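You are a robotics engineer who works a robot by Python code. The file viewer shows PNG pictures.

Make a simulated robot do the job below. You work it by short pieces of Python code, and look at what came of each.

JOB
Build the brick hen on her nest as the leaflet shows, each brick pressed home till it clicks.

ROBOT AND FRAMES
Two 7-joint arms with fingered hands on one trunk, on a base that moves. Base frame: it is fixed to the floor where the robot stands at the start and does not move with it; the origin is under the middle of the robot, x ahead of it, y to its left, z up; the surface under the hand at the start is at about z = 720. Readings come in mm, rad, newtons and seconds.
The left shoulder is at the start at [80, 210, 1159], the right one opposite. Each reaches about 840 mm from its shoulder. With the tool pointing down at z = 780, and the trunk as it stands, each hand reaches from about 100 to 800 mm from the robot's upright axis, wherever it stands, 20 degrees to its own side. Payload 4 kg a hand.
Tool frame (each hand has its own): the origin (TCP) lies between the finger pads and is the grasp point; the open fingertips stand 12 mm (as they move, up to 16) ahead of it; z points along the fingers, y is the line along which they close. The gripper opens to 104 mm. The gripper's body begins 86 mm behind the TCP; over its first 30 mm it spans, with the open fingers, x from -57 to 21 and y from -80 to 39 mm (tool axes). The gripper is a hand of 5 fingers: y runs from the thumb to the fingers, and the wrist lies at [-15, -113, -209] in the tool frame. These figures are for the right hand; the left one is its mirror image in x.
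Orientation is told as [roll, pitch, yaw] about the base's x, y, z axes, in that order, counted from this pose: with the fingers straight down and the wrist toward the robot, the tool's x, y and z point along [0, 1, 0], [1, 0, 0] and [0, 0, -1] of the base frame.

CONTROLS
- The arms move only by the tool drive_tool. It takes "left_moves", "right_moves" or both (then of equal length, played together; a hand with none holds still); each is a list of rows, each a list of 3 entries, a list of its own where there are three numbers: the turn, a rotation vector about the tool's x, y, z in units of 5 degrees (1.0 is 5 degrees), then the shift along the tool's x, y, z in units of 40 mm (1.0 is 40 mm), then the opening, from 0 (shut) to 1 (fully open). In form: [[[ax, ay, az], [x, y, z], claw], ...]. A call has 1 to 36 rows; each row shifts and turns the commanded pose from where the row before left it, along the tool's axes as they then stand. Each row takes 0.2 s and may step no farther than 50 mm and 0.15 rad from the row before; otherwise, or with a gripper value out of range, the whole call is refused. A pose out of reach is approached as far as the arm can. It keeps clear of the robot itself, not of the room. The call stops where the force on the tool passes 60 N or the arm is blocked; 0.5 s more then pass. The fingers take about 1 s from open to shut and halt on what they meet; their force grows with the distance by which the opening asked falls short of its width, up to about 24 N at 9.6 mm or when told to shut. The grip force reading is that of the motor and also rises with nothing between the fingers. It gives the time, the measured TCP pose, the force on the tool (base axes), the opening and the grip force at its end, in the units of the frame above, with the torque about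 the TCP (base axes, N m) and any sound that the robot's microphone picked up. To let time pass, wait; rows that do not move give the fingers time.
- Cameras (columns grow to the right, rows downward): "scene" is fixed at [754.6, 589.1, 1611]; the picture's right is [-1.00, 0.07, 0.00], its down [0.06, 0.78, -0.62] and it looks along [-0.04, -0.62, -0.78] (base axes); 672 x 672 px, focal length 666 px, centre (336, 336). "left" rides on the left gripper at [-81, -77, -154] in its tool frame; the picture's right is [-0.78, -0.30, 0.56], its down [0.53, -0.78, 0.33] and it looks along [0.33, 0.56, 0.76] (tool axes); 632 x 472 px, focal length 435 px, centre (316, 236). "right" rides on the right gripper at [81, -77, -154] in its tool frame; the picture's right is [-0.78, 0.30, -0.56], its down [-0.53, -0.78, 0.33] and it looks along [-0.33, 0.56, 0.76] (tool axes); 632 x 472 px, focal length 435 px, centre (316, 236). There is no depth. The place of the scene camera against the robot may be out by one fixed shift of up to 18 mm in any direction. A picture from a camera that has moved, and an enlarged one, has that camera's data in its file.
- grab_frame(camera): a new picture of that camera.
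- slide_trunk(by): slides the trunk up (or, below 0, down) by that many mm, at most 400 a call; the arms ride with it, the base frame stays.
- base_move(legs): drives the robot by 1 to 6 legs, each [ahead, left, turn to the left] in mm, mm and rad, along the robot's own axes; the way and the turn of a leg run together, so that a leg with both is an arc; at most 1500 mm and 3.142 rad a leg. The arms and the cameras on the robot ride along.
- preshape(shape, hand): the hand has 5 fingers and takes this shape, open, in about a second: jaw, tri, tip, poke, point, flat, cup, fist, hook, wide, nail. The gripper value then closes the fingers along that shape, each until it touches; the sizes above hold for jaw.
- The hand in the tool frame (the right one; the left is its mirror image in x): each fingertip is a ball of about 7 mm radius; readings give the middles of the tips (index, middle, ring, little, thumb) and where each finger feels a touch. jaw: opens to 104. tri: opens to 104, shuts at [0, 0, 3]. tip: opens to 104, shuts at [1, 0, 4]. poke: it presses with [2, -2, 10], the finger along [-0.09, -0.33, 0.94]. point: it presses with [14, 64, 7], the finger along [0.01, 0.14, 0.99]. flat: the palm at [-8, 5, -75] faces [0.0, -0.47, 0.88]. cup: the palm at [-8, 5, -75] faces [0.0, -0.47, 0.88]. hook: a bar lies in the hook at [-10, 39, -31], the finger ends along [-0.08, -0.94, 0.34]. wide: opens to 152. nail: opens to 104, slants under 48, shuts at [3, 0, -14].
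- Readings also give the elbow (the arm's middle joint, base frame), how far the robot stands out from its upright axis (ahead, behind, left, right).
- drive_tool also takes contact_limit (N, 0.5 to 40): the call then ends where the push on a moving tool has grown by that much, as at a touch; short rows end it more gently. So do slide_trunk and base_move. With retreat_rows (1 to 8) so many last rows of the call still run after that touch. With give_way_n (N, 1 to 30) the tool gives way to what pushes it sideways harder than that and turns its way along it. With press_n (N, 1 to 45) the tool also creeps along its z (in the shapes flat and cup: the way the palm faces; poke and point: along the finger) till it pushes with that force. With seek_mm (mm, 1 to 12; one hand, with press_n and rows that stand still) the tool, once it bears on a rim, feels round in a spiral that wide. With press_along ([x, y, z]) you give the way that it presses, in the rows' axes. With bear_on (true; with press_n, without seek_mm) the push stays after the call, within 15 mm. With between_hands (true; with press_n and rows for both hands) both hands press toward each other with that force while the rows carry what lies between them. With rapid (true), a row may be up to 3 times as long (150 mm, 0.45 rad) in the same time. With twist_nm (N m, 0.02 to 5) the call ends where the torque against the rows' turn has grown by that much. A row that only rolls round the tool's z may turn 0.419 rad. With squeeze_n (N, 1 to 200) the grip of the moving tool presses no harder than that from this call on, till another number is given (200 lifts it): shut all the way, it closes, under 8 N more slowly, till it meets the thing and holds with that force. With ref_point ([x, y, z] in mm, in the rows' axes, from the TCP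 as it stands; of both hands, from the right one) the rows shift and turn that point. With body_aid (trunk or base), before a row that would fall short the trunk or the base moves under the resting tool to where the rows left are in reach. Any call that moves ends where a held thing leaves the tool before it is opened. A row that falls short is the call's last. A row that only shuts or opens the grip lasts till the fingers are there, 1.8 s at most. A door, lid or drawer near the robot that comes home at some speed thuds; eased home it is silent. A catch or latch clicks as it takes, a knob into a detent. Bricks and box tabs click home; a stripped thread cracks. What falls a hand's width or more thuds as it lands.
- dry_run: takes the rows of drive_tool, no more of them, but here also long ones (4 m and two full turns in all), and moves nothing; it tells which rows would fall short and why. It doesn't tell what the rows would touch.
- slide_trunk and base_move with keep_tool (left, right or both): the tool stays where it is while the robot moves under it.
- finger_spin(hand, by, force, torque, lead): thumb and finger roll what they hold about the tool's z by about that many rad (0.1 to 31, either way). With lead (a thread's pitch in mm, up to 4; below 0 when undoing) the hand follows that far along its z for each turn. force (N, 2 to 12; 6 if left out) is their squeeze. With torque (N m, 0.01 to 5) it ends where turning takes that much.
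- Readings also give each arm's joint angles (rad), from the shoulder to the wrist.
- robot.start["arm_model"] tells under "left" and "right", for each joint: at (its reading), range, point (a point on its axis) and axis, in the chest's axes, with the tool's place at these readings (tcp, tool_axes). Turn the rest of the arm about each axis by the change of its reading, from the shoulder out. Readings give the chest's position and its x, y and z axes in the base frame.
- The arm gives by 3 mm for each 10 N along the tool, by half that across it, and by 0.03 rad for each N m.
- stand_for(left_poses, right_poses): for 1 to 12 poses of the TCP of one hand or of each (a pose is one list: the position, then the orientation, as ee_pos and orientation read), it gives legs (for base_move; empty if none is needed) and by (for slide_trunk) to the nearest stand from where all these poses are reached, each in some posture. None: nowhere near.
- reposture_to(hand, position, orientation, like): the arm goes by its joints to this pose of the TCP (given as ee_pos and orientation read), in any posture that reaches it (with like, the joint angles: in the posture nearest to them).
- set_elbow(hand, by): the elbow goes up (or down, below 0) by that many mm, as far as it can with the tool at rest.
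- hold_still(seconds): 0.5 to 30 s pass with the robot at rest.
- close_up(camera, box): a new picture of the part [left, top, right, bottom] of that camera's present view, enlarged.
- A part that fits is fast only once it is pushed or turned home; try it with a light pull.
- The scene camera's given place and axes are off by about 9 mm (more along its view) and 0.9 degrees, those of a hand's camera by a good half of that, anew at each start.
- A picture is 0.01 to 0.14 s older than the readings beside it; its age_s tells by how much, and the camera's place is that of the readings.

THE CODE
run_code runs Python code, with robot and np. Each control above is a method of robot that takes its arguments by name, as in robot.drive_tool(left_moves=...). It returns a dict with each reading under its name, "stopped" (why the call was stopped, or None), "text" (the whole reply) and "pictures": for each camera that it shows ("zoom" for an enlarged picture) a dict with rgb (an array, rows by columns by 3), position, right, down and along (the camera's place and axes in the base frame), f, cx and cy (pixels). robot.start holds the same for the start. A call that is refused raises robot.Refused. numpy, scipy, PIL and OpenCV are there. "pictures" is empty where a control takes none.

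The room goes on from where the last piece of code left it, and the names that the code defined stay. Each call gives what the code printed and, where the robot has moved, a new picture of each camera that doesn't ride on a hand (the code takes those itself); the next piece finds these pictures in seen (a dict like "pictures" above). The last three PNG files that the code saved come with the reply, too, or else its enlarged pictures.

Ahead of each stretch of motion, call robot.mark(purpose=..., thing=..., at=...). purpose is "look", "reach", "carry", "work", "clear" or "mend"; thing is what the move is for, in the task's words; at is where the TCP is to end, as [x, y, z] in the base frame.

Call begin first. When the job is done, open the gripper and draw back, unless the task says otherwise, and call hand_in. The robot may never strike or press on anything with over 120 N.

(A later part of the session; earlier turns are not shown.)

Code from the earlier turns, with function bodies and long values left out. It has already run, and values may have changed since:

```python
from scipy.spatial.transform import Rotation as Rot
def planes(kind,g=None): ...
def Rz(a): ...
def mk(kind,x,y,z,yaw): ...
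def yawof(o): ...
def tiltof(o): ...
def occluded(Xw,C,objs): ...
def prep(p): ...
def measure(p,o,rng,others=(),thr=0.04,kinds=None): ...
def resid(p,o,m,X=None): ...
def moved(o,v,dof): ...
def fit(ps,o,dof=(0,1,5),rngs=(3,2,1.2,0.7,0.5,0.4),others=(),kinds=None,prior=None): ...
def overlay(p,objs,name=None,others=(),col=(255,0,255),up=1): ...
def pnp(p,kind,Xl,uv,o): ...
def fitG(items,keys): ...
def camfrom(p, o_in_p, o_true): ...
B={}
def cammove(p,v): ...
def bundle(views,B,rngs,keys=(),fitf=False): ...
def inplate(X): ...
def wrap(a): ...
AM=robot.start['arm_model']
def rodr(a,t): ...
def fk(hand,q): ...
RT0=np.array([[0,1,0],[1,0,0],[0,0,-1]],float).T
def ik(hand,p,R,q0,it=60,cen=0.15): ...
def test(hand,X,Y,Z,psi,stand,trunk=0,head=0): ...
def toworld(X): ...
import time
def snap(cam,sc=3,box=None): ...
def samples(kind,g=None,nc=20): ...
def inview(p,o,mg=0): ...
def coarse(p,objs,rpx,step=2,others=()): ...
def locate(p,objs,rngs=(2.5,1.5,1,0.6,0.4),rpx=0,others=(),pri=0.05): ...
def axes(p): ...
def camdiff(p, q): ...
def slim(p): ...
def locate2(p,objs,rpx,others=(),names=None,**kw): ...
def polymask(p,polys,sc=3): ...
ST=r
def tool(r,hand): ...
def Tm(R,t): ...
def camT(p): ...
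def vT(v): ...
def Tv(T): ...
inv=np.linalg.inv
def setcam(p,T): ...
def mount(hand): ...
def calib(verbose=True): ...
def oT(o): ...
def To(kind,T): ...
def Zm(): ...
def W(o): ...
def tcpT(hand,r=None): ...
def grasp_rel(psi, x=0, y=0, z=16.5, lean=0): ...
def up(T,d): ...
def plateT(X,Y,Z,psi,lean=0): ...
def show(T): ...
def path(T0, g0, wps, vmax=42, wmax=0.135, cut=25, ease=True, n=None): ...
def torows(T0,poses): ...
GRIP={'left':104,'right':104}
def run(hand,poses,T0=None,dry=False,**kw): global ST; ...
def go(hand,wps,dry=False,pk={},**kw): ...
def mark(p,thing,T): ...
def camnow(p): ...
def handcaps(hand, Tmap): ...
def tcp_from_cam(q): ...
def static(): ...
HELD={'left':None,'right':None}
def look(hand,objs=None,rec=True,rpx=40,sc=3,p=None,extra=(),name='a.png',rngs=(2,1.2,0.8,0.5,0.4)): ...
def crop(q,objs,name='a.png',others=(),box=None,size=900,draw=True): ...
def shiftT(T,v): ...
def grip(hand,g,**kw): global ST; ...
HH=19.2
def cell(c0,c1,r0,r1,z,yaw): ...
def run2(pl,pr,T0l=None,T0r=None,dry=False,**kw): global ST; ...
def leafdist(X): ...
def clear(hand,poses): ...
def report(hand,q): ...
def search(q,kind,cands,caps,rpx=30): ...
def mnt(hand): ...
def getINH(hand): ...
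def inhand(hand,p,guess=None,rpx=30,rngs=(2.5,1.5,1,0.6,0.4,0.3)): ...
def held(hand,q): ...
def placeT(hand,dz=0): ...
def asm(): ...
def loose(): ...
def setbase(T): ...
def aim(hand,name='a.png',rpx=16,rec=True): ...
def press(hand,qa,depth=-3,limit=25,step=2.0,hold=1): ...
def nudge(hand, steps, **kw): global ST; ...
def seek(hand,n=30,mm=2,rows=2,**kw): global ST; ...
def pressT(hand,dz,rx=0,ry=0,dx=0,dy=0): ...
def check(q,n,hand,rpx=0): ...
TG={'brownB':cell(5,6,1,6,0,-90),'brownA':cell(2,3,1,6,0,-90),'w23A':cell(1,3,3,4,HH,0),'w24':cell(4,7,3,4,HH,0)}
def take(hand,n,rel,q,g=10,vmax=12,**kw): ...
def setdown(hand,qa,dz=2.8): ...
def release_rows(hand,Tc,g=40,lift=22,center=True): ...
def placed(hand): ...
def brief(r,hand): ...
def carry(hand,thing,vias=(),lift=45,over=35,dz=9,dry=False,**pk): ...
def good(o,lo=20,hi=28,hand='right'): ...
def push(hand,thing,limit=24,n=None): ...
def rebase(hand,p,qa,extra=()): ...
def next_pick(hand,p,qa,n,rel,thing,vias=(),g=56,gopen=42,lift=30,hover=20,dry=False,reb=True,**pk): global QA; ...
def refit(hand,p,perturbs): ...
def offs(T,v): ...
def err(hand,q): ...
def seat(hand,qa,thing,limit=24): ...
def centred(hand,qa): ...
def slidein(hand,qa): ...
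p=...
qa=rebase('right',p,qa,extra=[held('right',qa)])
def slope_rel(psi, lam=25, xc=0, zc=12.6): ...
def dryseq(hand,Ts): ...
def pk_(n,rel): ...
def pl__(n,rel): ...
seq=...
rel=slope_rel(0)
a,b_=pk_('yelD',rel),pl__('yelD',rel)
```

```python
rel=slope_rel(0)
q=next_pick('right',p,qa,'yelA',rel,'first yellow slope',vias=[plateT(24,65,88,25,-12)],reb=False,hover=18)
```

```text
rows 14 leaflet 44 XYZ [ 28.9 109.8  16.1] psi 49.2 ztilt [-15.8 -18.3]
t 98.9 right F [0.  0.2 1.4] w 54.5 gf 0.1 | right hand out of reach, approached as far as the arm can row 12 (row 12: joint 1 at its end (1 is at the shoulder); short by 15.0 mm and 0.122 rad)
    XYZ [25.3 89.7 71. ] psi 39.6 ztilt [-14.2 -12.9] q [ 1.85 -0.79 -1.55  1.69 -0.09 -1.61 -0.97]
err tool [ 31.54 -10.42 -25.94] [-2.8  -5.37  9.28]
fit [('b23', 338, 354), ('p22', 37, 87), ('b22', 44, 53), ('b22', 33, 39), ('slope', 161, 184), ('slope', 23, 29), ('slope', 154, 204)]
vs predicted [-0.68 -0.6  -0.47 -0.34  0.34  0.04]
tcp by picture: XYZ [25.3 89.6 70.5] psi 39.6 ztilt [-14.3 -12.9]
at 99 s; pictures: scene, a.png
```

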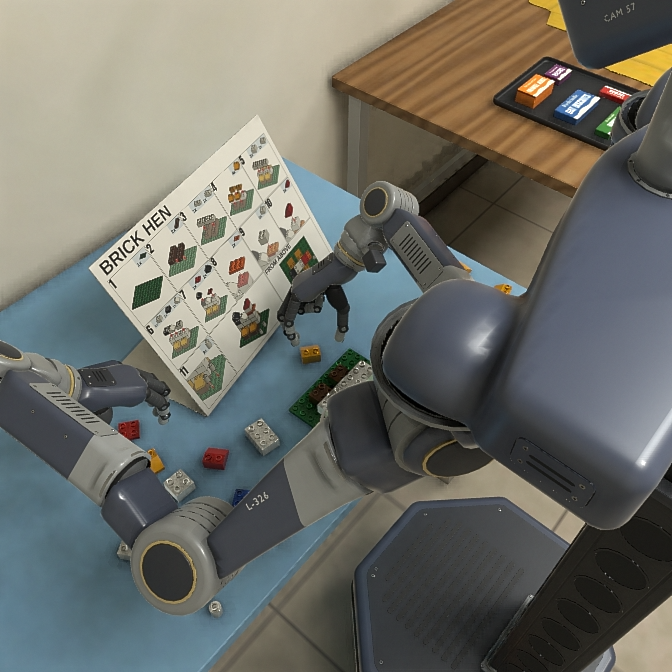

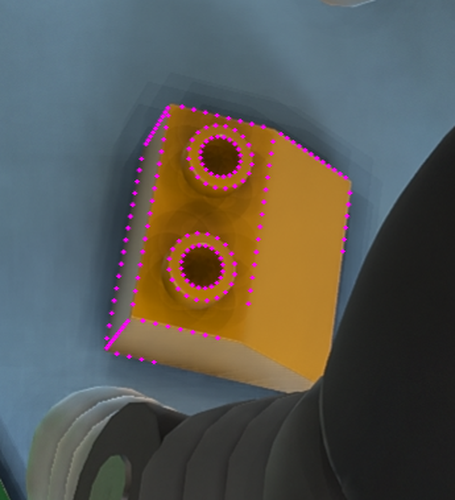

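```python
def chestT():
    return Tm(np.array(ST['chest axes']).T,ST['chest position'])
def inchest(T): Q=inv(chestT())@T;return Q[:3,3],Q[:3,:3]
qc=np.array(ST['right_joint angles']);P,Rr,pts,ax=fk('right',qc);print(P,inchest(tcpT('right'))[0],'elbow',pts[3],(inv(chestT())@np.r_[ST['right_elbow'],1])[:3])
def swivel(hand,q,sgn,n=40,step=0.12):
    P0,R0_,_,_=fk(hand,q);q=np.array(q,float);prev=None;rg=np.array(AM[hand]['range']);out=[]
    for i in range(n):
        P,Rr,pts,ax=fk(hand,q);J=np.r_[np.cross(ax,P-pts).T/300,ax.T];nv=np.linalg.svd(J)[2][-1]
        if prev is None: nv*=sgn*np.sign(nv[0])
        elif nv@prev<0: nv=-nv
        prev=nv;q=q+step*nv
        for _ in range(3):
            P,Rr,pts,ax=fk(hand,q);J=np.r_[np.cross(ax,P-pts).T/300,ax.T];q=q+np.linalg.pinv(J)@np.r_[(P0-P)/300,Rot.from_matrix(R0_@Rr.T).as_rotvec()]
        out.append((q.copy(),pts[3],np.minimum(q-rg[:,0],rg[:,1]-q).min()))
    return out
for q_,e_,m_ in swivel('right',qc,-1,n=48)[::4]: print(q_,e_.round(),round(m_,2))
Tg=W(B['yelA'])@rel
run('right',path(tcpT('right'),56,[(up(Tg,18),56),(Tg,56)]),dry=True)
```

```text
[ 414.89   12.77 -367.52] [ 417.17   12.19 -367.82] elbow [ 118.75    1.32 -209.62] [ 118.73    0.15 -209.13]
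[ 1.86 -0.73 -1.61  1.69 -0.03 -1.62 -0.91] [ 115.  -13. -223.] 0.01
[ 1.92 -0.5  -1.87  1.69  0.19 -1.6  -0.68] [ 108.  -73. -266.] -0.05
[ 2.11 -0.34 -2.2   1.69  0.34 -1.55 -0.51] [ 111. -124. -286.] -0.25
[ 2.38 -0.27 -2.56  1.69  0.44 -1.51 -0.4 ] [ 116. -159. -293.] -0.52
[ 2.68 -0.23 -2.92  1.69  0.5  -1.47 -0.33] [ 121. -184. -296.] -0.81
[ 2.99 -0.23 -3.28  1.69  0.56 -1.44 -0.27] [ 127. -205. -296.] -1.12
[ 3.29 -0.25 -3.64  1.69  0.61 -1.4  -0.21] [ 134. -228. -294.] -1.42
[ 3.57 -0.32 -4.    1.69  0.69 -1.34 -0.12] [ 146. -258. -289.] -1.7
[ 3.79 -0.46 -4.34  1.69  0.79 -1.23 -0.  ] [ 167. -301. -272.] -1.92
[ 3.89 -0.69 -4.63  1.69  0.93 -1.05  0.17] [ 203. -353. -232.] -2.07
[ 3.87 -0.96 -4.87  1.69  1.07 -0.82  0.35] [ 248. -390. -170.] -2.3
[ 3.79 -1.22 -5.08  1.69  1.16 -0.57  0.54] [ 293. -398.  -95.] -2.51
4 right hand would fall short: row 1, 2, 3 (row 1: joint 1 at its end (1 is at the shoulder); short by 11.0 mm and 0.052 rad; another posture of the arm reaches the last pose; with body_aid the robot looks for a place from which the rows are in reach)
right fingertips at the last pose, as now bent (base frame): [[794.0, -87.0, 734.0], [796.0, -102.0, 727.0], [760.0, -148.0, 773.0], [760.0, -162.0, 774.0], [725.0, -104.0, 731.0]]
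at 99 s; pictures: scene
```

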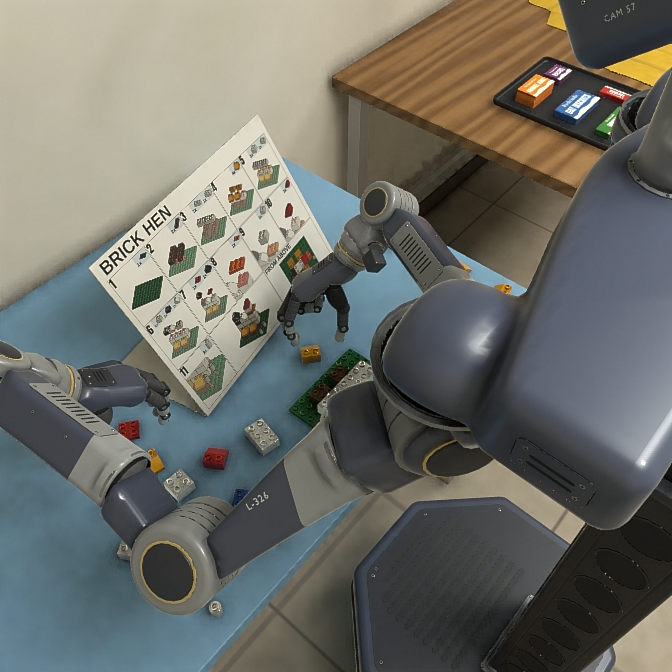

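```python
def toolpath(hand,q0,q1,n=20):
    P0,R0_,_,_=fk(hand,q0);fix=tcpT(hand)[:3,3]-(chestT()@np.r_[P0,1])[:3];out=[]
    for s in np.linspace(0,1,n):
        P,Rr,pts,_=fk(hand,q0+(q1-q0)*s);T=chestT()@Tm(Rr,P);T[:3,3]+=fix;out.append(T)
    return out
def cands(hand,T,q0=None):
    p_,R_=inchest(T);q_,e_,m_,pts=ik(hand,p_,R_,q0 if q0 is not None else [0.2,0.6,-0.4,1.4,0.5,-1.2,-0.5],it=100)
    return [c for c in swivel(hand,q_,1,n=24)[::-3]+[(q_,pts[3],m_)]+swivel(hand,q_,-1,n=24)[2::3] if c[2]>0.1]
Wi=inv(W(B['base']))
for q_,e_,m_ in cands('right',up(Tg,55)):
    Ts=toolpath('right',qc,q_);X=np.array([(Wi@T)[:3,3] for T in Ts])
    print(q_,e_.round(),'leaf',clear('right',[(T,56) for T in Ts]),'min',X.min(0).round(),'max',X.max(0).round())
```

```text
[ 0.42  1.56 -2.28  1.46  2.73 -0.31 -0.71] [ 345. -347.   10.] leaf 60 min [-48. -56.  -2.] max [ 33. 112.  71.]
[ 0.47  1.5  -2.19  1.46  2.46 -0.35 -0.51] [ 337. -361.  -10.] leaf 60 min [-31. -33. -13.] max [ 37. 112.  71.]
[ 0.52  1.41 -2.09  1.46  2.19 -0.42 -0.34] [ 327. -374.  -36.] leaf 60 min [-13. -10. -21.] max [ 41. 112.  71.]
[ 0.58  1.3  -1.96  1.46  1.93 -0.54 -0.21] [ 311. -385.  -72.] leaf 60 min [  2.  10. -26.] max [ 46. 112.  71.]
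[ 0.63  1.15 -1.8   1.46  1.7  -0.69 -0.14] [ 289. -389. -117.] leaf 60 min [ 12.  21. -30.] max [ 53. 112.  71.]
[ 0.66  0.98 -1.63  1.46  1.51 -0.86 -0.13] [ 263. -379. -164.] leaf 60 min [ 15.  23. -32.] max [ 60. 112.  71.]
[ 0.65  0.81 -1.43  1.46  1.33 -1.03 -0.16] [ 238. -356. -208.] leaf 60 min [ 16.  16. -36.] max [ 66. 112.  71.]
[ 0.59  0.66 -1.2   1.46  1.18 -1.18 -0.22] [ 215. -324. -241.] leaf 60 min [ 15.   3. -41.] max [ 72. 112.  71.]
[ 0.47  0.53 -0.95  1.46  1.05 -1.3  -0.28] [ 198. -290. -263.] leaf 60 min [ 13. -15. -48.] max [ 81. 112.  71.]
[ 0.31  0.45 -0.69  1.46  0.93 -1.4  -0.35] [ 186. -258. -276.] leaf 60 min [ 12. -35. -58.] max [ 93. 112.  71.]
[ 0.12  0.41 -0.41  1.46  0.84 -1.47 -0.41] [ 178. -230. -282.] leaf 60 min [ 12. -56. -68.] max [109. 112.  71.]
[-0.08  0.38 -0.14  1.46  0.76 -1.53 -0.46] [ 172. -206. -285.] leaf 60 min [ 12. -76. -77.] max [130. 112.  71.]
[-0.28  0.38  0.14  1.46  0.67 -1.58 -0.52] [ 167. -181. -285.] leaf 60 min [ 13. -94. -85.] max [155. 112.  71.]
[-0.48  0.4   0.41  1.46  0.58 -1.62 -0.58] [ 164. -156. -283.] leaf 59 min [  15. -109.  -92.] max [185. 112.  71.]
[-0.67  0.45  0.68  1.46  0.47 -1.67 -0.66] [ 162. -128. -276.] leaf 58 min [  17. -122.  -96.] max [220. 112.  71.]
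[-0.82  0.53  0.94  1.46  0.34 -1.71 -0.76] [ 162.  -95. -264.] leaf 57 min [  20. -130.  -99.] max [260. 114.  71.]
at 99 s; pictures: none, as the robot has not moved
```

```python
def drytext(hand,ps,T0=None):
    rows=torows(tcpT(hand) if T0 is None else T0,ps)
    return ' / '.join(l for l in robot.dry_run(**{hand+'_moves':rows[:36]})['text'].split('\n') if 'fingertips' not in l)
T0=tcpT('right');b_=pl__('yelA',rel);tail=[(Tg,56),(up(Tg,60),56),(up(b_,30),56),(b_,56)]
t0=time.time()
for X_,Y_,psi,ln in [(25,90,40,0),(25,90,20,0),(25,60,40,0),(25,60,20,0),(25,90,0,0),(25,30,20,0),(25,60,0,0),(60,40,40,0),(60,10,50,0),(25,10,50,0),(100,20,50,0),(25,60,40,10)]:
    V=plateT(X_,Y_,85,psi,ln);ps=path(T0,56,[(V,56),(up(Tg,45),56),(up(Tg,18),56)],cut=10)
    print((X_,Y_,psi,ln),len(ps),drytext('right',ps+tail)[:150])
print(time.time()-t0)
```

```text
(25, 90, 40, 0) 9 right hand would fall short: row 6, 7, 8, 9, 10, 11, 12, 13 (row 6: joint 1 at its end (1 is at the shoulder); short by 5.0 mm and 0.07 rad; another p
(25, 90, 20, 0) 11 right hand would fall short: row 8, 9, 10, 11, 12, 13, 14, 15 (row 8: joint 1 at its end (1 is at the shoulder); short by 3.0 mm and 0.07 rad; another
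(25, 60, 40, 0) 9 right hand would fall short: row 6, 7, 8, 9, 10, 11, 12, 13 (row 6: joint 1 at its end (1 is at the shoulder); short by 4.0 mm and 0.035 rad; another 
(25, 60, 20, 0) 11 right hand would fall short: row 8, 9, 10, 11, 12, 13, 14, 15 (row 8: joint 1 at its end (1 is at the shoulder); short by 3.0 mm and 0.035 rad; anothe
(25, 90, 0, 0) 15 right hand would fall short: row 12, 13, 14, 15, 16, 17, 18, 19 (row 12: joint 1 at its end (1 is at the shoulder); short by 3.0 mm and 0.105 rad; ano
(25, 30, 20, 0) 11 right hand would fall short: row 4, 9, 10, 11, 12, 13, 14, 15 (row 4: the arm would meet the robot's body; short by 6.0 mm and 0.052 rad; another post
(25, 60, 0, 0) 15 right hand would fall short: row 6, 12, 13, 14, 15, 16, 17, 18, 19 (row 6: the arm would meet the robot's body; short by 2.0 mm and 0.052 rad; another
(60, 40, 40, 0) 9 right hand would fall short: row 6, 7, 8, 9, 10, 11, 12, 13 (row 6: joint 1 at its end (1 is at the shoulder); short by 5.0 mm and 0.035 rad; another 
(60, 10, 50, 0) 9 right hand would fall short: row 7, 8, 9, 10, 11, 12, 13 (row 7: joint 1 at its end (1 is at the shoulder); short by 32.0 mm and 0.122 rad; another po
(25, 10, 50, 0) 9 right hand would fall short: row 7, 8, 9, 10, 11, 12, 13 (row 7: joint 1 at its end (1 is at the shoulder); short by 27.0 mm and 0.105 rad; another po
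(100, 20, 50, 0) 9 right hand would fall short: row 6, 7, 8, 9, 10, 11, 12, 13 (row 6: joint 1 at its end (1 is at the shoulder); short by 12.0 mm and 0.035 rad; another
(25, 60, 40, 10) 11 right hand would fall short: row 8, 9, 10, 11, 12, 13, 14, 15 (row 8: joint 1 at its end (1 is at the shoulder); short by 3.0 mm and 0.035 rad; anothe
3.404801845550537
at 99 s; pictures: scene
```

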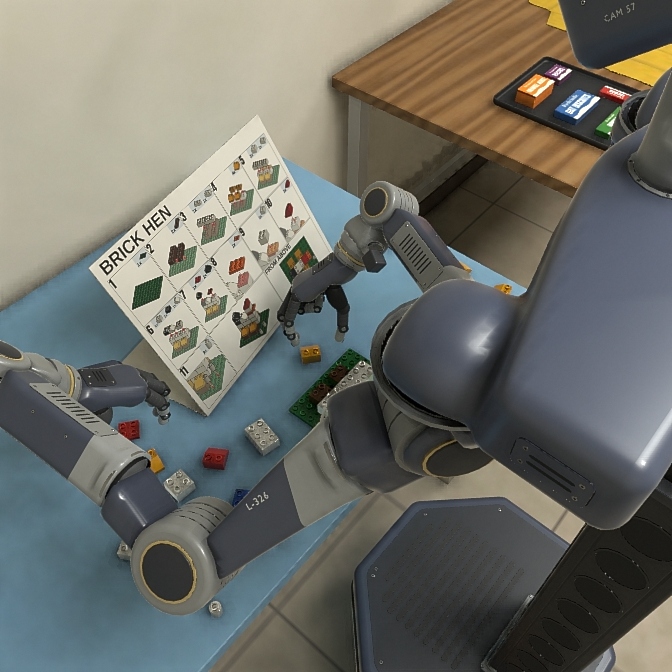

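```python
from scipy.optimize import minimize
Th=up(Tg,45)
def evalq(q_):
    Ts=toolpath('right',qc,q_,12);X=np.array([(Wi@T)[:3,3] for T in Ts]);Tall=Ts+[Th]
    Ln=sum(np.linalg.norm(a[:3,3]-b[:3,3])+150*Rot.from_matrix(a[:3,:3].T@b[:3,:3]).magnitude() for a,b in zip(Tall,Tall[1:]))
    return Ts,X,Ln
def cost(q_):
    Ts,X,Ln=evalq(q_);lf=leafdist(X).min()
    return Ln+20*max(0,70-X[:,2].min())+10*max(0,85-lf)+3000*max(0,0.35-q_[1])+1000*max(0,q_[0]-1.45)+1000*max(0,abs(q_[5])-1.85)
best=None
for q0 in ([1.3,0.4,-1.5,1.9,0.8,-1.4,-0.6],[0.9,0.4,-1.0,2.0,0.8,-1.4,-0.6]):
    s=minimize(cost,q0,method='Powell',options=dict(maxfev=2500,xtol=1e-2,ftol=1e-3))
    if best is None or s.fun<best.fun: best=s
qs=best.x;Ts,X,Ln=evalq(qs);print(qs,Ln,best.fun,'leaf',clear('right',[(T,56) for T in Ts]))
for T,s in zip(Ts,np.linspace(0,1,12)): print(show(T),fk('right',qc+(qs-qc)*s)[2][3].round())
```

```text
[ 1.45  0.35 -1.95  2.16  0.76 -1.33  0.05] 400.595141265509 438.3583398722073 leaf 82
XYZ [25.2 89.6 71.4] psi 39.7 ztilt [-14.2 -12.7] [ 119.    1. -210.]
XYZ [37.7 88.  68.1] psi 37.1 ztilt [-13.4 -11.2] [ 105.  -20. -231.]
XYZ [47.3 86.1 68.1] psi 35.2 ztilt [-12.9  -9.5] [  93.  -44. -250.]
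XYZ [53.9 83.2 70.8] psi 33.9 ztilt [-12.6  -7.9] [  82.  -71. -266.]
XYZ [57.3 78.9 75.5] psi 33.4 ztilt [-12.7  -6.5] [  73. -100. -279.]
XYZ [57.6 72.4 81.6] psi 33.4 ztilt [-13.1  -5.5] [  66. -130. -289.]
XYZ [55.2 63.2 88.5] psi 34.0 ztilt [-13.8  -5. ] [  61. -162. -296.]
XYZ [50.8 50.9 95.6] psi 35.1 ztilt [-14.7  -5.2] [  59. -194. -299.]
XYZ [ 45.   35.1 102.4] psi 36.6 ztilt [-15.6  -6. ] [  59. -227. -299.]
XYZ [ 38.9  15.7 108.7] psi 38.5 ztilt [-16.5  -7.7] [  61. -259. -296.]
XYZ [ 33.3  -7.2 114.2] psi 40.5 ztilt [-17.2 -10.2] [  66. -291. -289.]
XYZ [ 29.1 -33.3 119.1] psi 42.7 ztilt [-17.4 -13.4] [  73. -321. -279.]
at 99 s; pictures: none, as the robot has not moved
```

```python
def repost(hand,T,like):
    global ST
    o=Rot.from_matrix(T[:3,:3]@RT0.T).as_euler('xyz')
    r=robot.reposture_to(hand=hand,position=T[:3,3].tolist(),orientation=o.tolist(),like=[float(x) for x in like]);ST=r;brief(r,hand);return r
mark('mend','swing the right elbow out to reach the yellow slope',Ts[-1])
r=repost('right',Ts[-1],qs)
ps=path(tcpT('right'),56,[(up(Tg,50),56),(up(Tg,18),56)],cut=14)
print(len(ps),drytext('right',ps+tail))
```

```text
t 101.9 right F [0.  0.4 0.9] w 54.5 gf 0.0
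    XYZ [ 28.5 -33.4 120.7] psi 42.7 ztilt [-17.4 -13.4] q [ 1.4   0.38 -1.93  2.16  0.77 -1.3   0.07]
6 every row is in reach
at 102 s; pictures: scene
```

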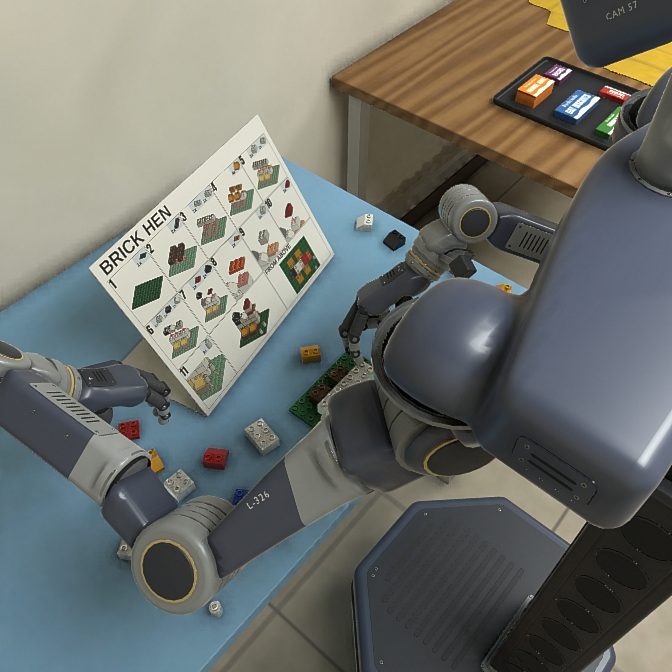

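```python
def safe(hand,ps,T0=None,tail=()):
    t=drytext(hand,ps+[(T,ps[-1][1]) for T in tail],T0)
    assert t.startswith('every row is in reach'),t
def next_pick(hand,p,qa,n,rel,thing,vias=(),g=56,gopen=42,lift=30,hover=20,reb=True,tail=(),**pk):
    global QA
    if reb: qa=rebase(hand,p,qa,extra=[held(hand,qa)])
    QA=qa
    Tc=Zm()@tcp_from_cam(qa);rel_,T1,T2=release_rows(hand,Tc,gopen,lift);Tg=W(B[n])@rel
    ps=rel_+path(T1,gopen,[(T2,gopen)]+[(v,g) for v in vias]+[(up(Tg,hover+25),g),(up(Tg,hover),g)],cut=18,**pk)
    print('rows',len(ps),'leaflet',clear(hand,ps),show(Tg));assert clear(hand,ps)>20
    safe(hand,ps,Tc,[Tg]+list(tail))
    placed(hand);mark('reach',thing,Tg);r=run(hand,ps,T0=Tc);assert not r['stopped']
    p,q=look(hand,objs=loose());crop(q,[B[n]],others=handcaps(hand,tcp_from_cam(q)),size=500);return q
def carry(hand,thing,vias=(),lift=45,over=35,dz=9,off=(0,0),tail=(),**pk):
    T0=tcpT(hand);g=GRIP[hand]
    ps=path(T0,g,[(up(T0,lift),g)]+[(v,g) for v in vias]+[(offs(placeT(hand,over),[off[0]*1.3,off[1]*1.3,0]),g),(offs(placeT(hand,dz),[*off,0]),g)],cut=18,**pk);print('rows',len(ps),'leaflet',clear(hand,ps),show(ps[-1][0]));assert clear(hand,ps)>20
    safe(hand,ps,None,[placeT(hand)]+list(tail))
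    mark('carry',thing,placeT(hand));r=run(hand,ps);assert not r['stopped']
    return aim(hand)
mark('reach','first yellow slope',Tg)
r=run('right',ps)
p,q=look('right',objs=loose())
o=take('right','yelA',rel,q)
def contacts(hand):
    Ti=inv(getINH(hand));print('tips in brick',[(Ti@np.r_[ST[hand+'_fingertips'][i],1])[:3].round(1).tolist() for i in (0,1,4)])
contacts('right')
```

```text
t 103.4 right F [ 0.2  0.3 -0.5] w 54.5 gf 0.1
    XYZ [ 27.7 109.   33.1] psi 49.3 ztilt [-15.9 -18.5] q [ 0.59  0.6  -1.22  1.39  1.17 -1.12 -0.31]
err tool [0.82 0.42 1.55] [ 0.03  0.16 -0.04]
fit [('b23', 342, 377), ('b22', 97, 121), ('slope', 151, 168), ('slope', 147, 199)]
vs predicted [ 1.28  0.66  0.84 -0.73  0.39  0.56]
tcp by picture: XYZ [ 29.  110.   32.9] psi 49.3 ztilt [-15.9 -18.5]
t 104.3 right F [0.7 0.9 1.1] w 54.1 gf 0.1 | right_touch [None, [-11.2, 33.6, 11.9], None, None, None]
    XYZ [ 27.8 111.6  16. ] psi 49.3 ztilt [-15.7 -18.2] q [ 0.58  0.58 -1.22  1.35  1.16 -1.09 -0.35]
err tool [-0.57  1.99 -0.17] [ 0.03 -0.19 -0.03]
t 105.8 right F [-0.1 -0.1 -0.1] w 26.5 gf 17.2 | right_mean force [0.3, 0.0, 1.34] | right_touch [[8.8, 14.8, 4.4], [-8.9, 15.2, 3.6], None, None, [0.0, -17.9, 3.6]]
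    XYZ [ 28.2 109.7  15.3] psi 49.4 ztilt [-15.5 -18.3] q [ 0.58  0.58 -1.22  1.35  1.16 -1.09 -0.35]
in hand [(112, 119, 0.038)] at [-5.15 -0.68 14.26] change [ 0.28 -0.68  1.03 -0.28 -0.43  0.06]
tilt on table [0.41 0.69]
tips in brick [[-8.9, 19.9, 15.3], [8.4, 20.7, 8.8], [1.0, -19.8, 13.2]]
at 106 s; pictures: scene, b.png
```

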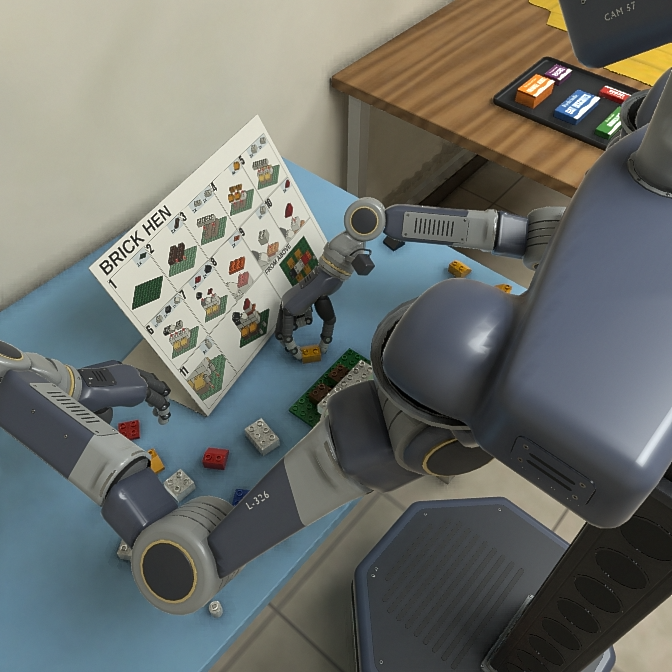

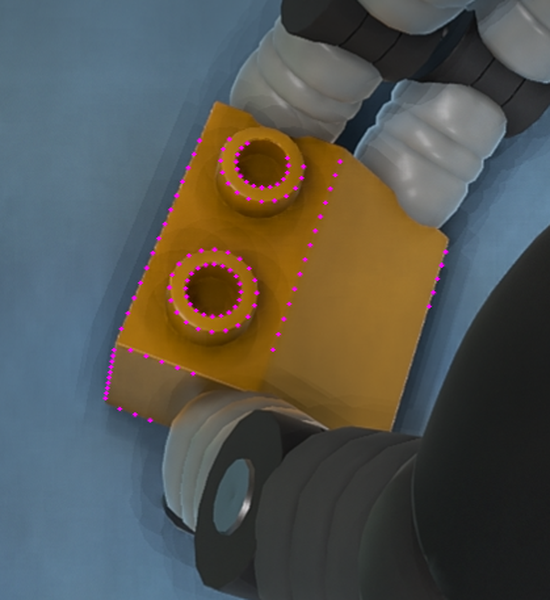

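```python
p,qa=carry('right','first yellow slope to the back right of the nest',lift=42,over=28,dz=9,off=(0,3.5))
contacts('right')
```

```text
rows 9 leaflet 44 XYZ [15.4 37.  49.7] psi 89.9 ztilt [ -0.3 -24.6]
t 108.0 right F [ 0.  -0.3  0.1] w 26.2 gf 16.9 | right_touch [[8.9, 15.7, 4.5], [-9.1, 14.6, 4.4], None, None, [0.0, -16.3, 3.0]]
    XYZ [17.1 37.6 49.2] psi 89.9 ztilt [ -0.4 -24.6] q [ 0.38  0.76 -1.24  1.27  1.47 -1.44 -0.78]
err tool [-0.83 -1.75  0.24] [-0.11 -0.04 -0.02]
in hand [(108, 122, 0.043)] at [-4.55 -0.7  14.46] change [-0.62 -0.03  0.04 -0.82  1.18  0.94]
fit [('base', 763, 938), ('b26', 213, 233), ('b26', 195, 243), ('b23', 301, 359), ('b24', 435, 494)]
vs predicted [-0.71  0.71 -0.23 -0.37 -0.22  0.35]
tcp by picture: XYZ [17.6 37.3 50.1] psi 89.8 ztilt [ -0.4 -24.7]
held - target (plate axes): shift [2.22 3.2  9.43] turn deg [-1.27 -0.75  0.82]
tips in brick [[-7.3, 20.5, 15.9], [7.7, 20.1, 8.0], [1.0, -20.0, 12.9]]
at 108 s; pictures: scene, a.png
```

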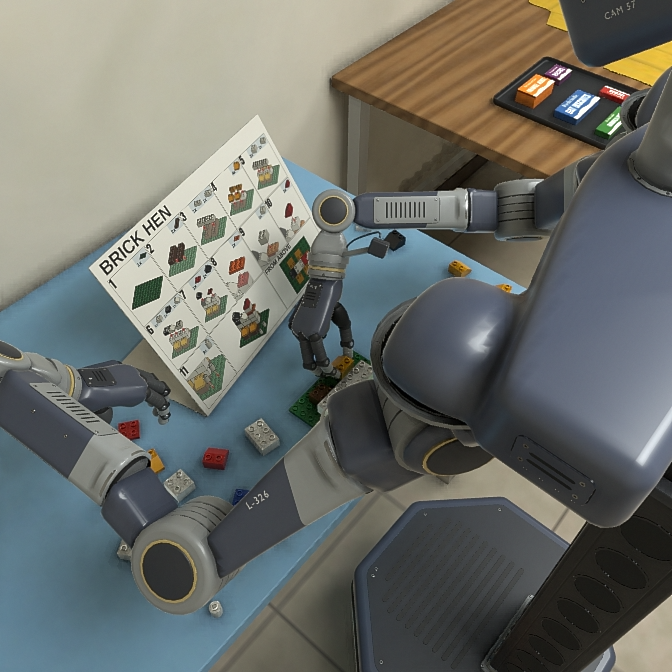

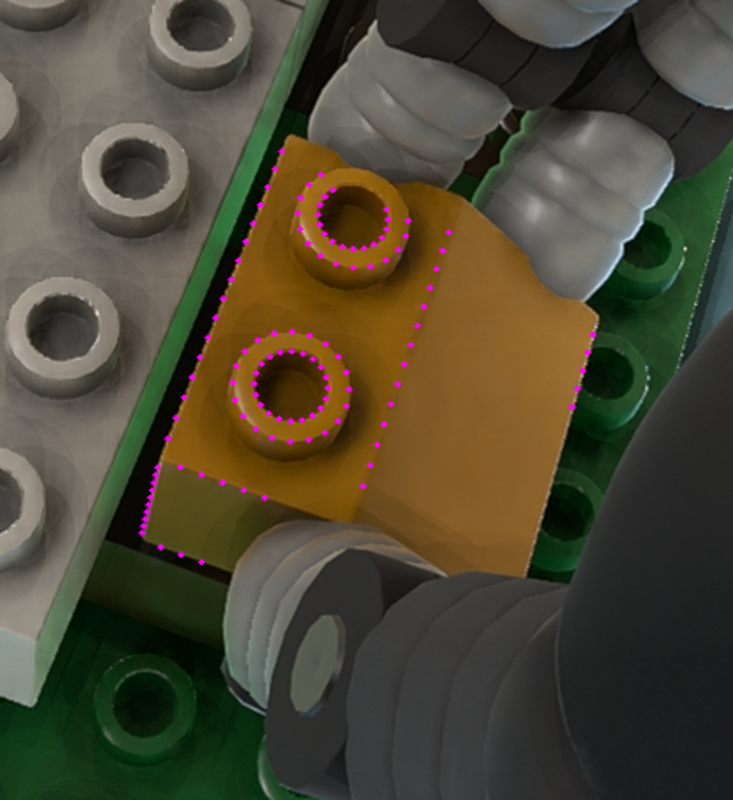

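```python
def seat(hand,qa,thing,limit=24):
    mark('carry',thing,placeT(hand))
    setdown(hand,qa);p,qa=aim(hand)
    if not centred(hand,qa):
        s,t=err(hand,qa)
        if np.hypot(*s[:2])<2.2 and abs(t).max()<2.2 and s[2]<4.9: p,qa=slidein(hand,qa)
    if centred(hand,qa): p,qa=push(hand,thing,limit)
    else: print('NOT PRESSED')
    return p,qa
p,qa=seat('right',qa,'first yellow slope',21);contacts('right')
```

```text
t 109.5 right F [-0.9 -0.6  3.5] w 26.2 gf 23.8 | right_touch [[8.8, 15.4, 3.6], [-8.6, 15.6, 3.4], None, None, [-0.3, -16.5, 0.8]]
    XYZ [13.  32.8 45.4] psi 89.1 ztilt [ -1.4 -23.7] q [ 0.41  0.73 -1.25  1.29  1.45 -1.42 -0.79]
err tool [ 1.72  2.61 -1.2 ] [ 0.02  0.22 -0.09]
in hand [(98, 121, 0.037)] at [-4.95 -0.52 14.33] change [ 0.4   0.19 -0.06 -0.62 -0.76  0.1 ]
fit [('base', 765, 923), ('b26', 212, 237), ('b26', 186, 229), ('b23', 298, 344), ('b24', 408, 459)]
vs predicted [-0.41  1.1   0.28 -0.13  0.57  0.16]
tcp by picture: XYZ [14.5 33.7 45. ] psi 89.0 ztilt [ -1.5 -23.7]
held - target (plate axes): shift [-1.29  0.26  4.22] turn deg [ 0.55 -0.57  0.07]
t 110.6 right F [-0.8 -0.7  1.5] w 27.4 gf 16.8 | right_touch [[7.9, 12.7, 3.8], [-7.9, 15.6, 3.0], None, None, [-1.1, -16.9, 2.1]]
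    XYZ [15.5 33.1 44.6] psi 89.0 ztilt [ -1.7 -23.3] q [ 0.41  0.72 -1.25  1.3   1.44 -1.42 -0.79]
force plate axes [ 1.05 -0.13  1.5 ]
in hand [(111, 117, 0.034)] at [-5.33 -1.08 13.9 ] change [ 0.52 -0.64  0.23  1.53 -0.14  0.27]
fit [('base', 788, 936), ('b26', 206, 236), ('b26', 191, 228), ('b23', 290, 343), ('b24', 409, 456)]
vs predicted [-0.79  0.45 -1.4  -1.18  0.83  0.14]
tcp by picture: XYZ [15.5 33.  44.5] psi 88.9 ztilt [ -1.7 -23.4]
held - target (plate axes): shift [0.23 0.16 3.97] turn deg [0.98 1.11 0.23]
t 112.3 right F [-0.9  0.   5.3] w 25.2 gf 24.2 STOP: stopped in row 6 (right hand): the force on the tool changed by as much as was asked; the commanded pose now l | right_touch [[9.1, 15.8, 3.7], [-7.8, 14.8, 3.6], None, None, [-0.3, -17.1, 1.5]] | heard click
    XYZ [14.7 34.5 40.2] psi 89.0 ztilt [ -1.7 -23.3] q [ 0.41  0.72 -1.24  1.28  1.44 -1.42 -0.8 ]
force plate axes [ 0.6  -0.67  5.3 ]
in hand [(109, 115, 0.026)] at [-4.69 -0.76 13.95] change [-0.61  0.3   0.21 -1.08  0.32 -0.26]
fit [('base', 798, 943), ('b26', 206, 238), ('b26', 199, 241), ('b23', 293, 354), ('b24', 420, 490)]
vs predicted [-2.28  0.74 -1.04 -0.74  0.61  1.07]
tcp by picture: XYZ [15.6 33.7 40.5] psi 88.8 ztilt [ -1.7 -23.5]
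held - target (plate axes): shift [0.01 0.24 0.22] turn deg [ 0.61  0.08 -0.09]
tips in brick [[-8.1, 19.2, 15.7], [7.8, 20.0, 8.5], [0.7, -20.7, 12.8]]
at 112 s; pictures: scene, a.png
```

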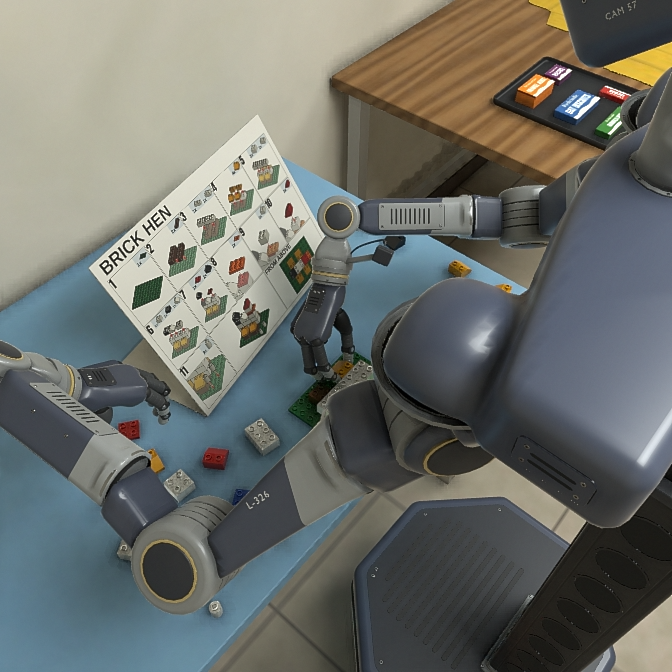

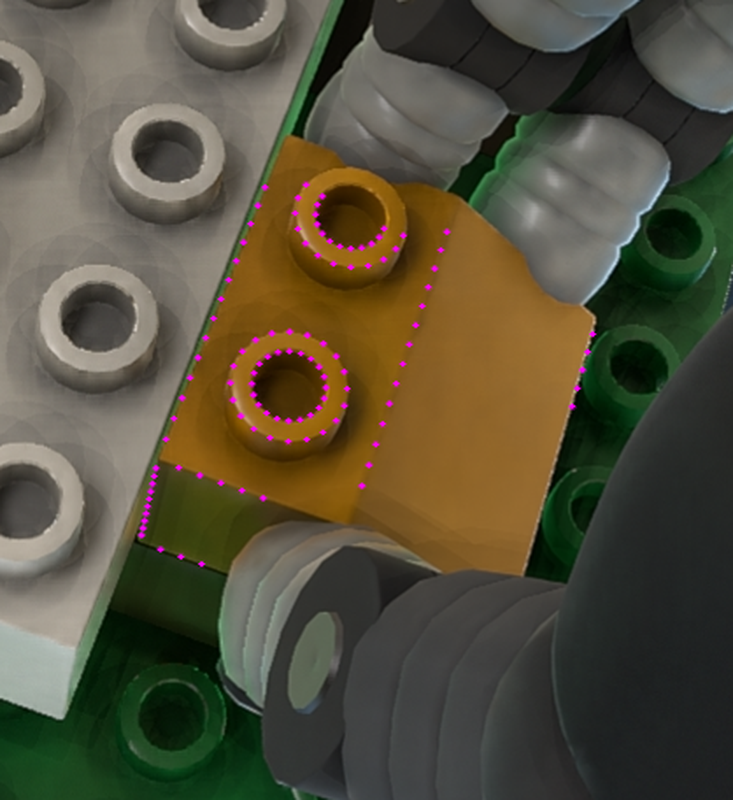

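```python
rel=slope_rel(0,zc=13.4)
q=next_pick('right',p,qa,'yelC',rel,'second yellow slope',vias=[plateT(180,-10,85,96,-25)],g=52,gopen=36,lift=38,hover=18,tail=[up(pk_('yelC',rel),60),up(pl__('yelC',rel),30),pl__('yelC',rel)])
o=take('right','yelC',rel,q);contacts('right');good(o,20,29)
p,qa=carry('right','second yellow slope to the back left of the nest',vias=[plateT(120,30,92,95,-25),plateT(0,40,88,91,-25)],lift=50,over=32,dz=10,off=(-2,3.5))
contacts('right')
```

```text
fit [('b23', 215, 222), ('p22', 77, 220), ('b22', 219, 259), ('b22', 217, 268), ('b22', 206, 273), ('b22', 52, 70), ('b22', 44, 46), ('b22', 189, 271), ('slope', 139, 209), ('slope', 128, 183), ('egg', 74, 93)]
vs predicted [-0.69  0.96 -0.49 -0.15 -0.12 -0.11]
tcp by picture: XYZ [14.8 34.8 40.3] psi 89.1 ztilt [ -1.7 -23.5]
plate moved True [-0.71  1.03 -0.16 -0.01  0.06  0.28]
rows 16 leaflet 106 XYZ [351.3 -77.2  16.9] psi 102.1 ztilt [  5.1 -23.7]
t 117.5 right F [ 0.1 -0.6  0.2] w 50.6 gf 0.0
    XYZ [351.9 -79.9  34.8] psi 102.1 ztilt [  5.2 -23.7] q [ 1.37  1.06 -1.83  1.41  1.7  -1.72 -1.56]
err tool [ 2.45 -0.02  1.34] [0.11 0.11 0.07]
fit [('slope', 146, 159)]
vs predicted [ 1.72  1.85  0.03  1.32 -2.19  1.61]
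tcp by picture: XYZ [352.8 -79.8  34. ] psi 102.2 ztilt [  5.2 -24.2]
t 118.5 right F [-0.5  0.6  1.5] w 50.6 gf 0.1 | right_touch [None, [-12.0, 33.0, 11.9], None, None, None]
    XYZ [350.8 -74.7  17. ] psi 102.1 ztilt [  4.9 -23.5] q [ 1.35  1.03 -1.84  1.36  1.68 -1.7  -1.59]
err tool [-2.23 -0.06 -1.11] [-0.12 -0.18  0.  ]
t 119.8 right F [-1.3  0.6  0.2] w 23.7 gf 24.3 | right_mean force [-0.05, 0.09, 0.48] | right_touch [[8.9, 15.6, 4.6], [-9.1, 16.9, 3.7], None, None, [-0.1, -16.7, 3.1]]
    XYZ [350.8 -74.6  16.9] psi 102.1 ztilt [  4.9 -23.4] q [ 1.35  1.03 -1.84  1.36  1.68 -1.7  -1.59]
in hand [(108, 116, 0.03)] at [-4.65  0.4  15.36] change [-0.63  0.4   1.04 -0.86 -0.76  1.04]
tilt on table [-0.48  1.15]
tips in brick [[-7.1, 19.2, 16.3], [8.2, 19.1, 8.9], [0.8, -20.2, 12.2]]
rows 14 leaflet 96 XYZ [-33.3  38.   51.5] psi 89.0 ztilt [ -1.2 -24.9]
t 123.0 right F [0.3 0.4 0.7] w 23.4 gf 24.2 | right_touch [[9.3, 15.2, 4.2], [-9.0, 15.9, 4.0], None, None, [-1.7, -16.1, 3.5]]
    XYZ [-34.6  35.7  51.7] psi 88.9 ztilt [ -1.  -24.4] q [ 0.27  0.96 -1.5   1.21  1.74 -1.17 -0.72]
err tool [2.16 1.21 0.85] [ 0.17 -0.54  0.19]
in hand [(117, 122, 0.042)] at [-4.83 -0.21 14.39] change [ 0.55 -0.65  0.8   0.19  0.19  0.49]
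fit [('base', 394, 485), ('b26', 181, 224), ('b26', 227, 253), ('b23', 323, 365), ('b24', 348, 372), ('slope', 122, 160)]
vs predicted [ 0.58 -0.09  0.28 -0.13 -0.1  -1.19]
tcp by picture: XYZ [-35.7  37.3  51.4] psi 89.1 ztilt [ -0.9 -24.4]
held - target (plate axes): shift [-3.67  3.52 10.64] turn deg [ 0.36 -0.12  0.62]
tips in brick [[-7.5, 19.9, 15.4], [7.8, 19.7, 8.1], [1.5, -19.9, 11.8]]
at 123 s; pictures: scene, b.png, a.png
```

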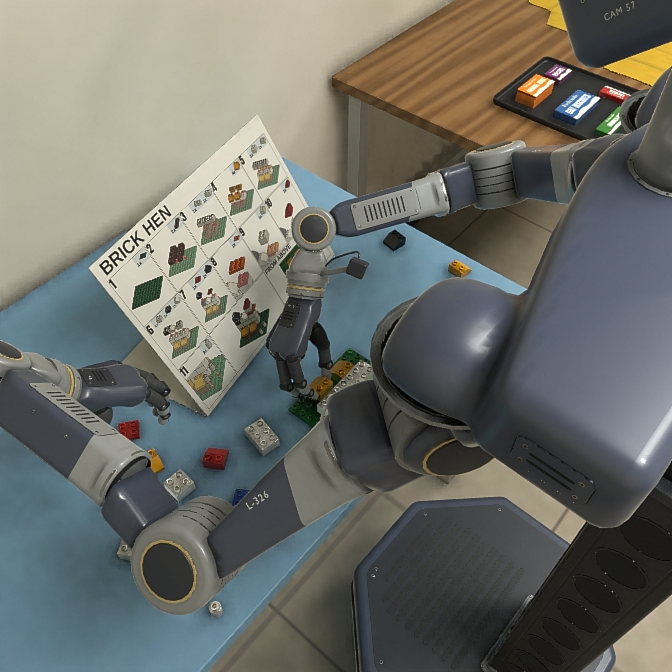

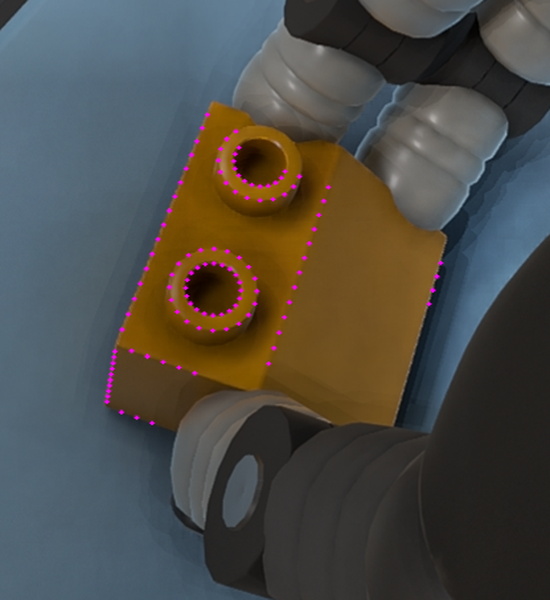

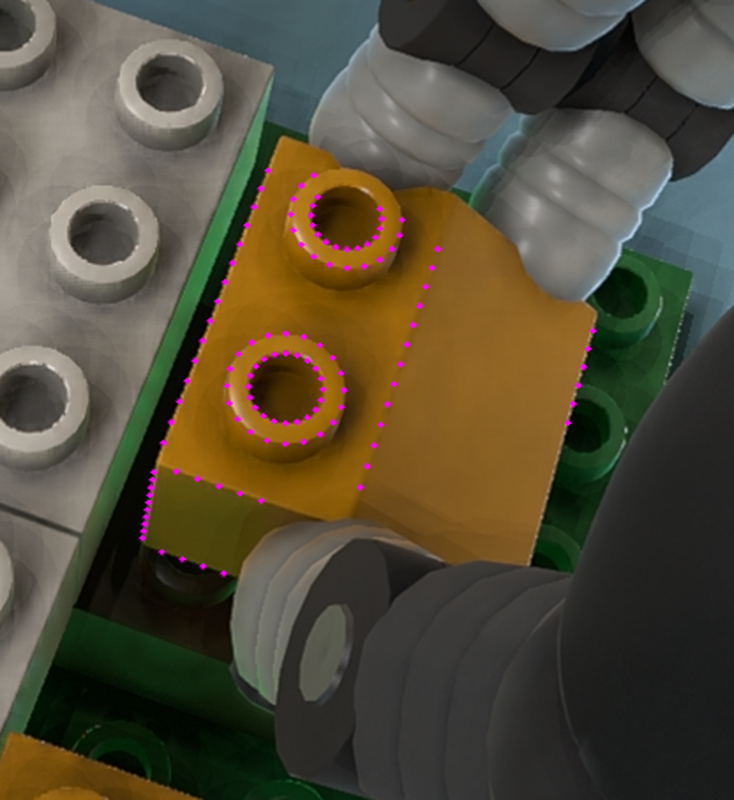

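```python
p,qa=seat('right',qa,'second yellow slope',21);contacts('right')
```

```text
t 124.4 right F [-2.1 -0.1  5.9] w 23.5 gf 24.6 | right_touch [[8.5, 15.8, 4.1], [-9.3, 16.6, 2.8], None, None, [-0.9, -15.3, 2.5]]
    XYZ [-29.7  33.6  44.7] psi 88.3 ztilt [ -1.7 -24.6] q [ 0.29  0.94 -1.51  1.22  1.73 -1.17 -0.73]
err tool [ 0.69 -2.31 -1.  ] [-0.42 -0.06 -0.06]
in hand [(112, 121, 0.038)] at [-4.71 -0.14 14.29] change [-0.09  0.08  0.13 -0.03  0.14  0.06]
fit [('base', 401, 481), ('b26', 202, 241), ('b26', 210, 232), ('b23', 307, 338), ('b24', 368, 406), ('slope', 130, 162)]
vs predicted [ 0.09 -1.18  0.64  0.02 -0.04 -0.88]
tcp by picture: XYZ [-30.8  34.3  45.3] psi 88.5 ztilt [ -1.6 -24.6]
held - target (plate axes): shift [1.06 0.46 4.76] turn deg [-0.03  0.36  0.14]
t 125.3 right F [-1.4 -0.5  0.9] w 23.1 gf 23.7 | right_touch [[9.3, 16.0, 4.4], [-8.4, 15.9, 4.3], None, None, [-0.3, -16.4, 2.5]]
    XYZ [-32.6  33.1  44.9] psi 88.4 ztilt [ -1.6 -24.6] q [ 0.29  0.94 -1.51  1.22  1.73 -1.17 -0.72]
force plate axes [ 1.3  -0.72  0.9 ]
in hand [(96, 116, 0.034)] at [-4.92 -0.15 15.01] change [-0.11  0.01 -0.74 -0.57  0.03 -0.2 ]
fit [('base', 396, 483), ('b26', 195, 237), ('b26', 210, 235), ('b23', 293, 311), ('b24', 362, 394), ('slope', 118, 165)]
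vs predicted [ 0.83  0.49 -0.17 -0.65  0.02 -0.95]
tcp by picture: XYZ [-31.7  34.2  45.1] psi 88.5 ztilt [ -1.5 -24.6]
held - target (plate axes): shift [0.13 0.15 3.8 ] turn deg [-0.04 -0.35 -0.07]
t 127.1 right F [ 0.8 -1.3  3.3] w 22.7 gf 23.8 STOP: stopped in row 6 (right hand): the force on the tool changed by as much as was asked; the commanded pose now l | right_touch [[8.4, 15.8, 4.3], [-9.6, 16.2, 3.7], None, None, [-0.1, -15.0, 2.8]] | heard click
    XYZ [-32.3  33.9  41.3] psi 88.5 ztilt [ -1.7 -24.7] q [ 0.28  0.93 -1.5   1.2   1.72 -1.17 -0.74]
force plate axes [0.45 1.46 3.3 ]
in hand [(137, 163, 0.027)] at [-1.02 -3.84 11.58] change [-2.13 -3.73  4.7  -2.7   4.67 -0.4 ]
fit [('base', 387, 467), ('b26', 189, 235), ('b26', 201, 230), ('b23', 293, 304), ('b24', 360, 393), ('slope', 130, 162)]
vs predicted [ 1.93  0.51 -0.24  0.19 -1.29 -2.07]
tcp by picture: XYZ [-31.9  34.4  41.1] psi 89.0 ztilt [ -1.4 -24.7]
held - target (plate axes): shift [ 3.68 -1.75  4.53] turn deg [-4.83 -2.92 -0.01]
tips in brick [[-6.4, 22.8, 12.1], [10.7, 23.1, 5.5], [1.9, -16.9, 7.4]]
at 127 s; pictures: scene, a.png
```

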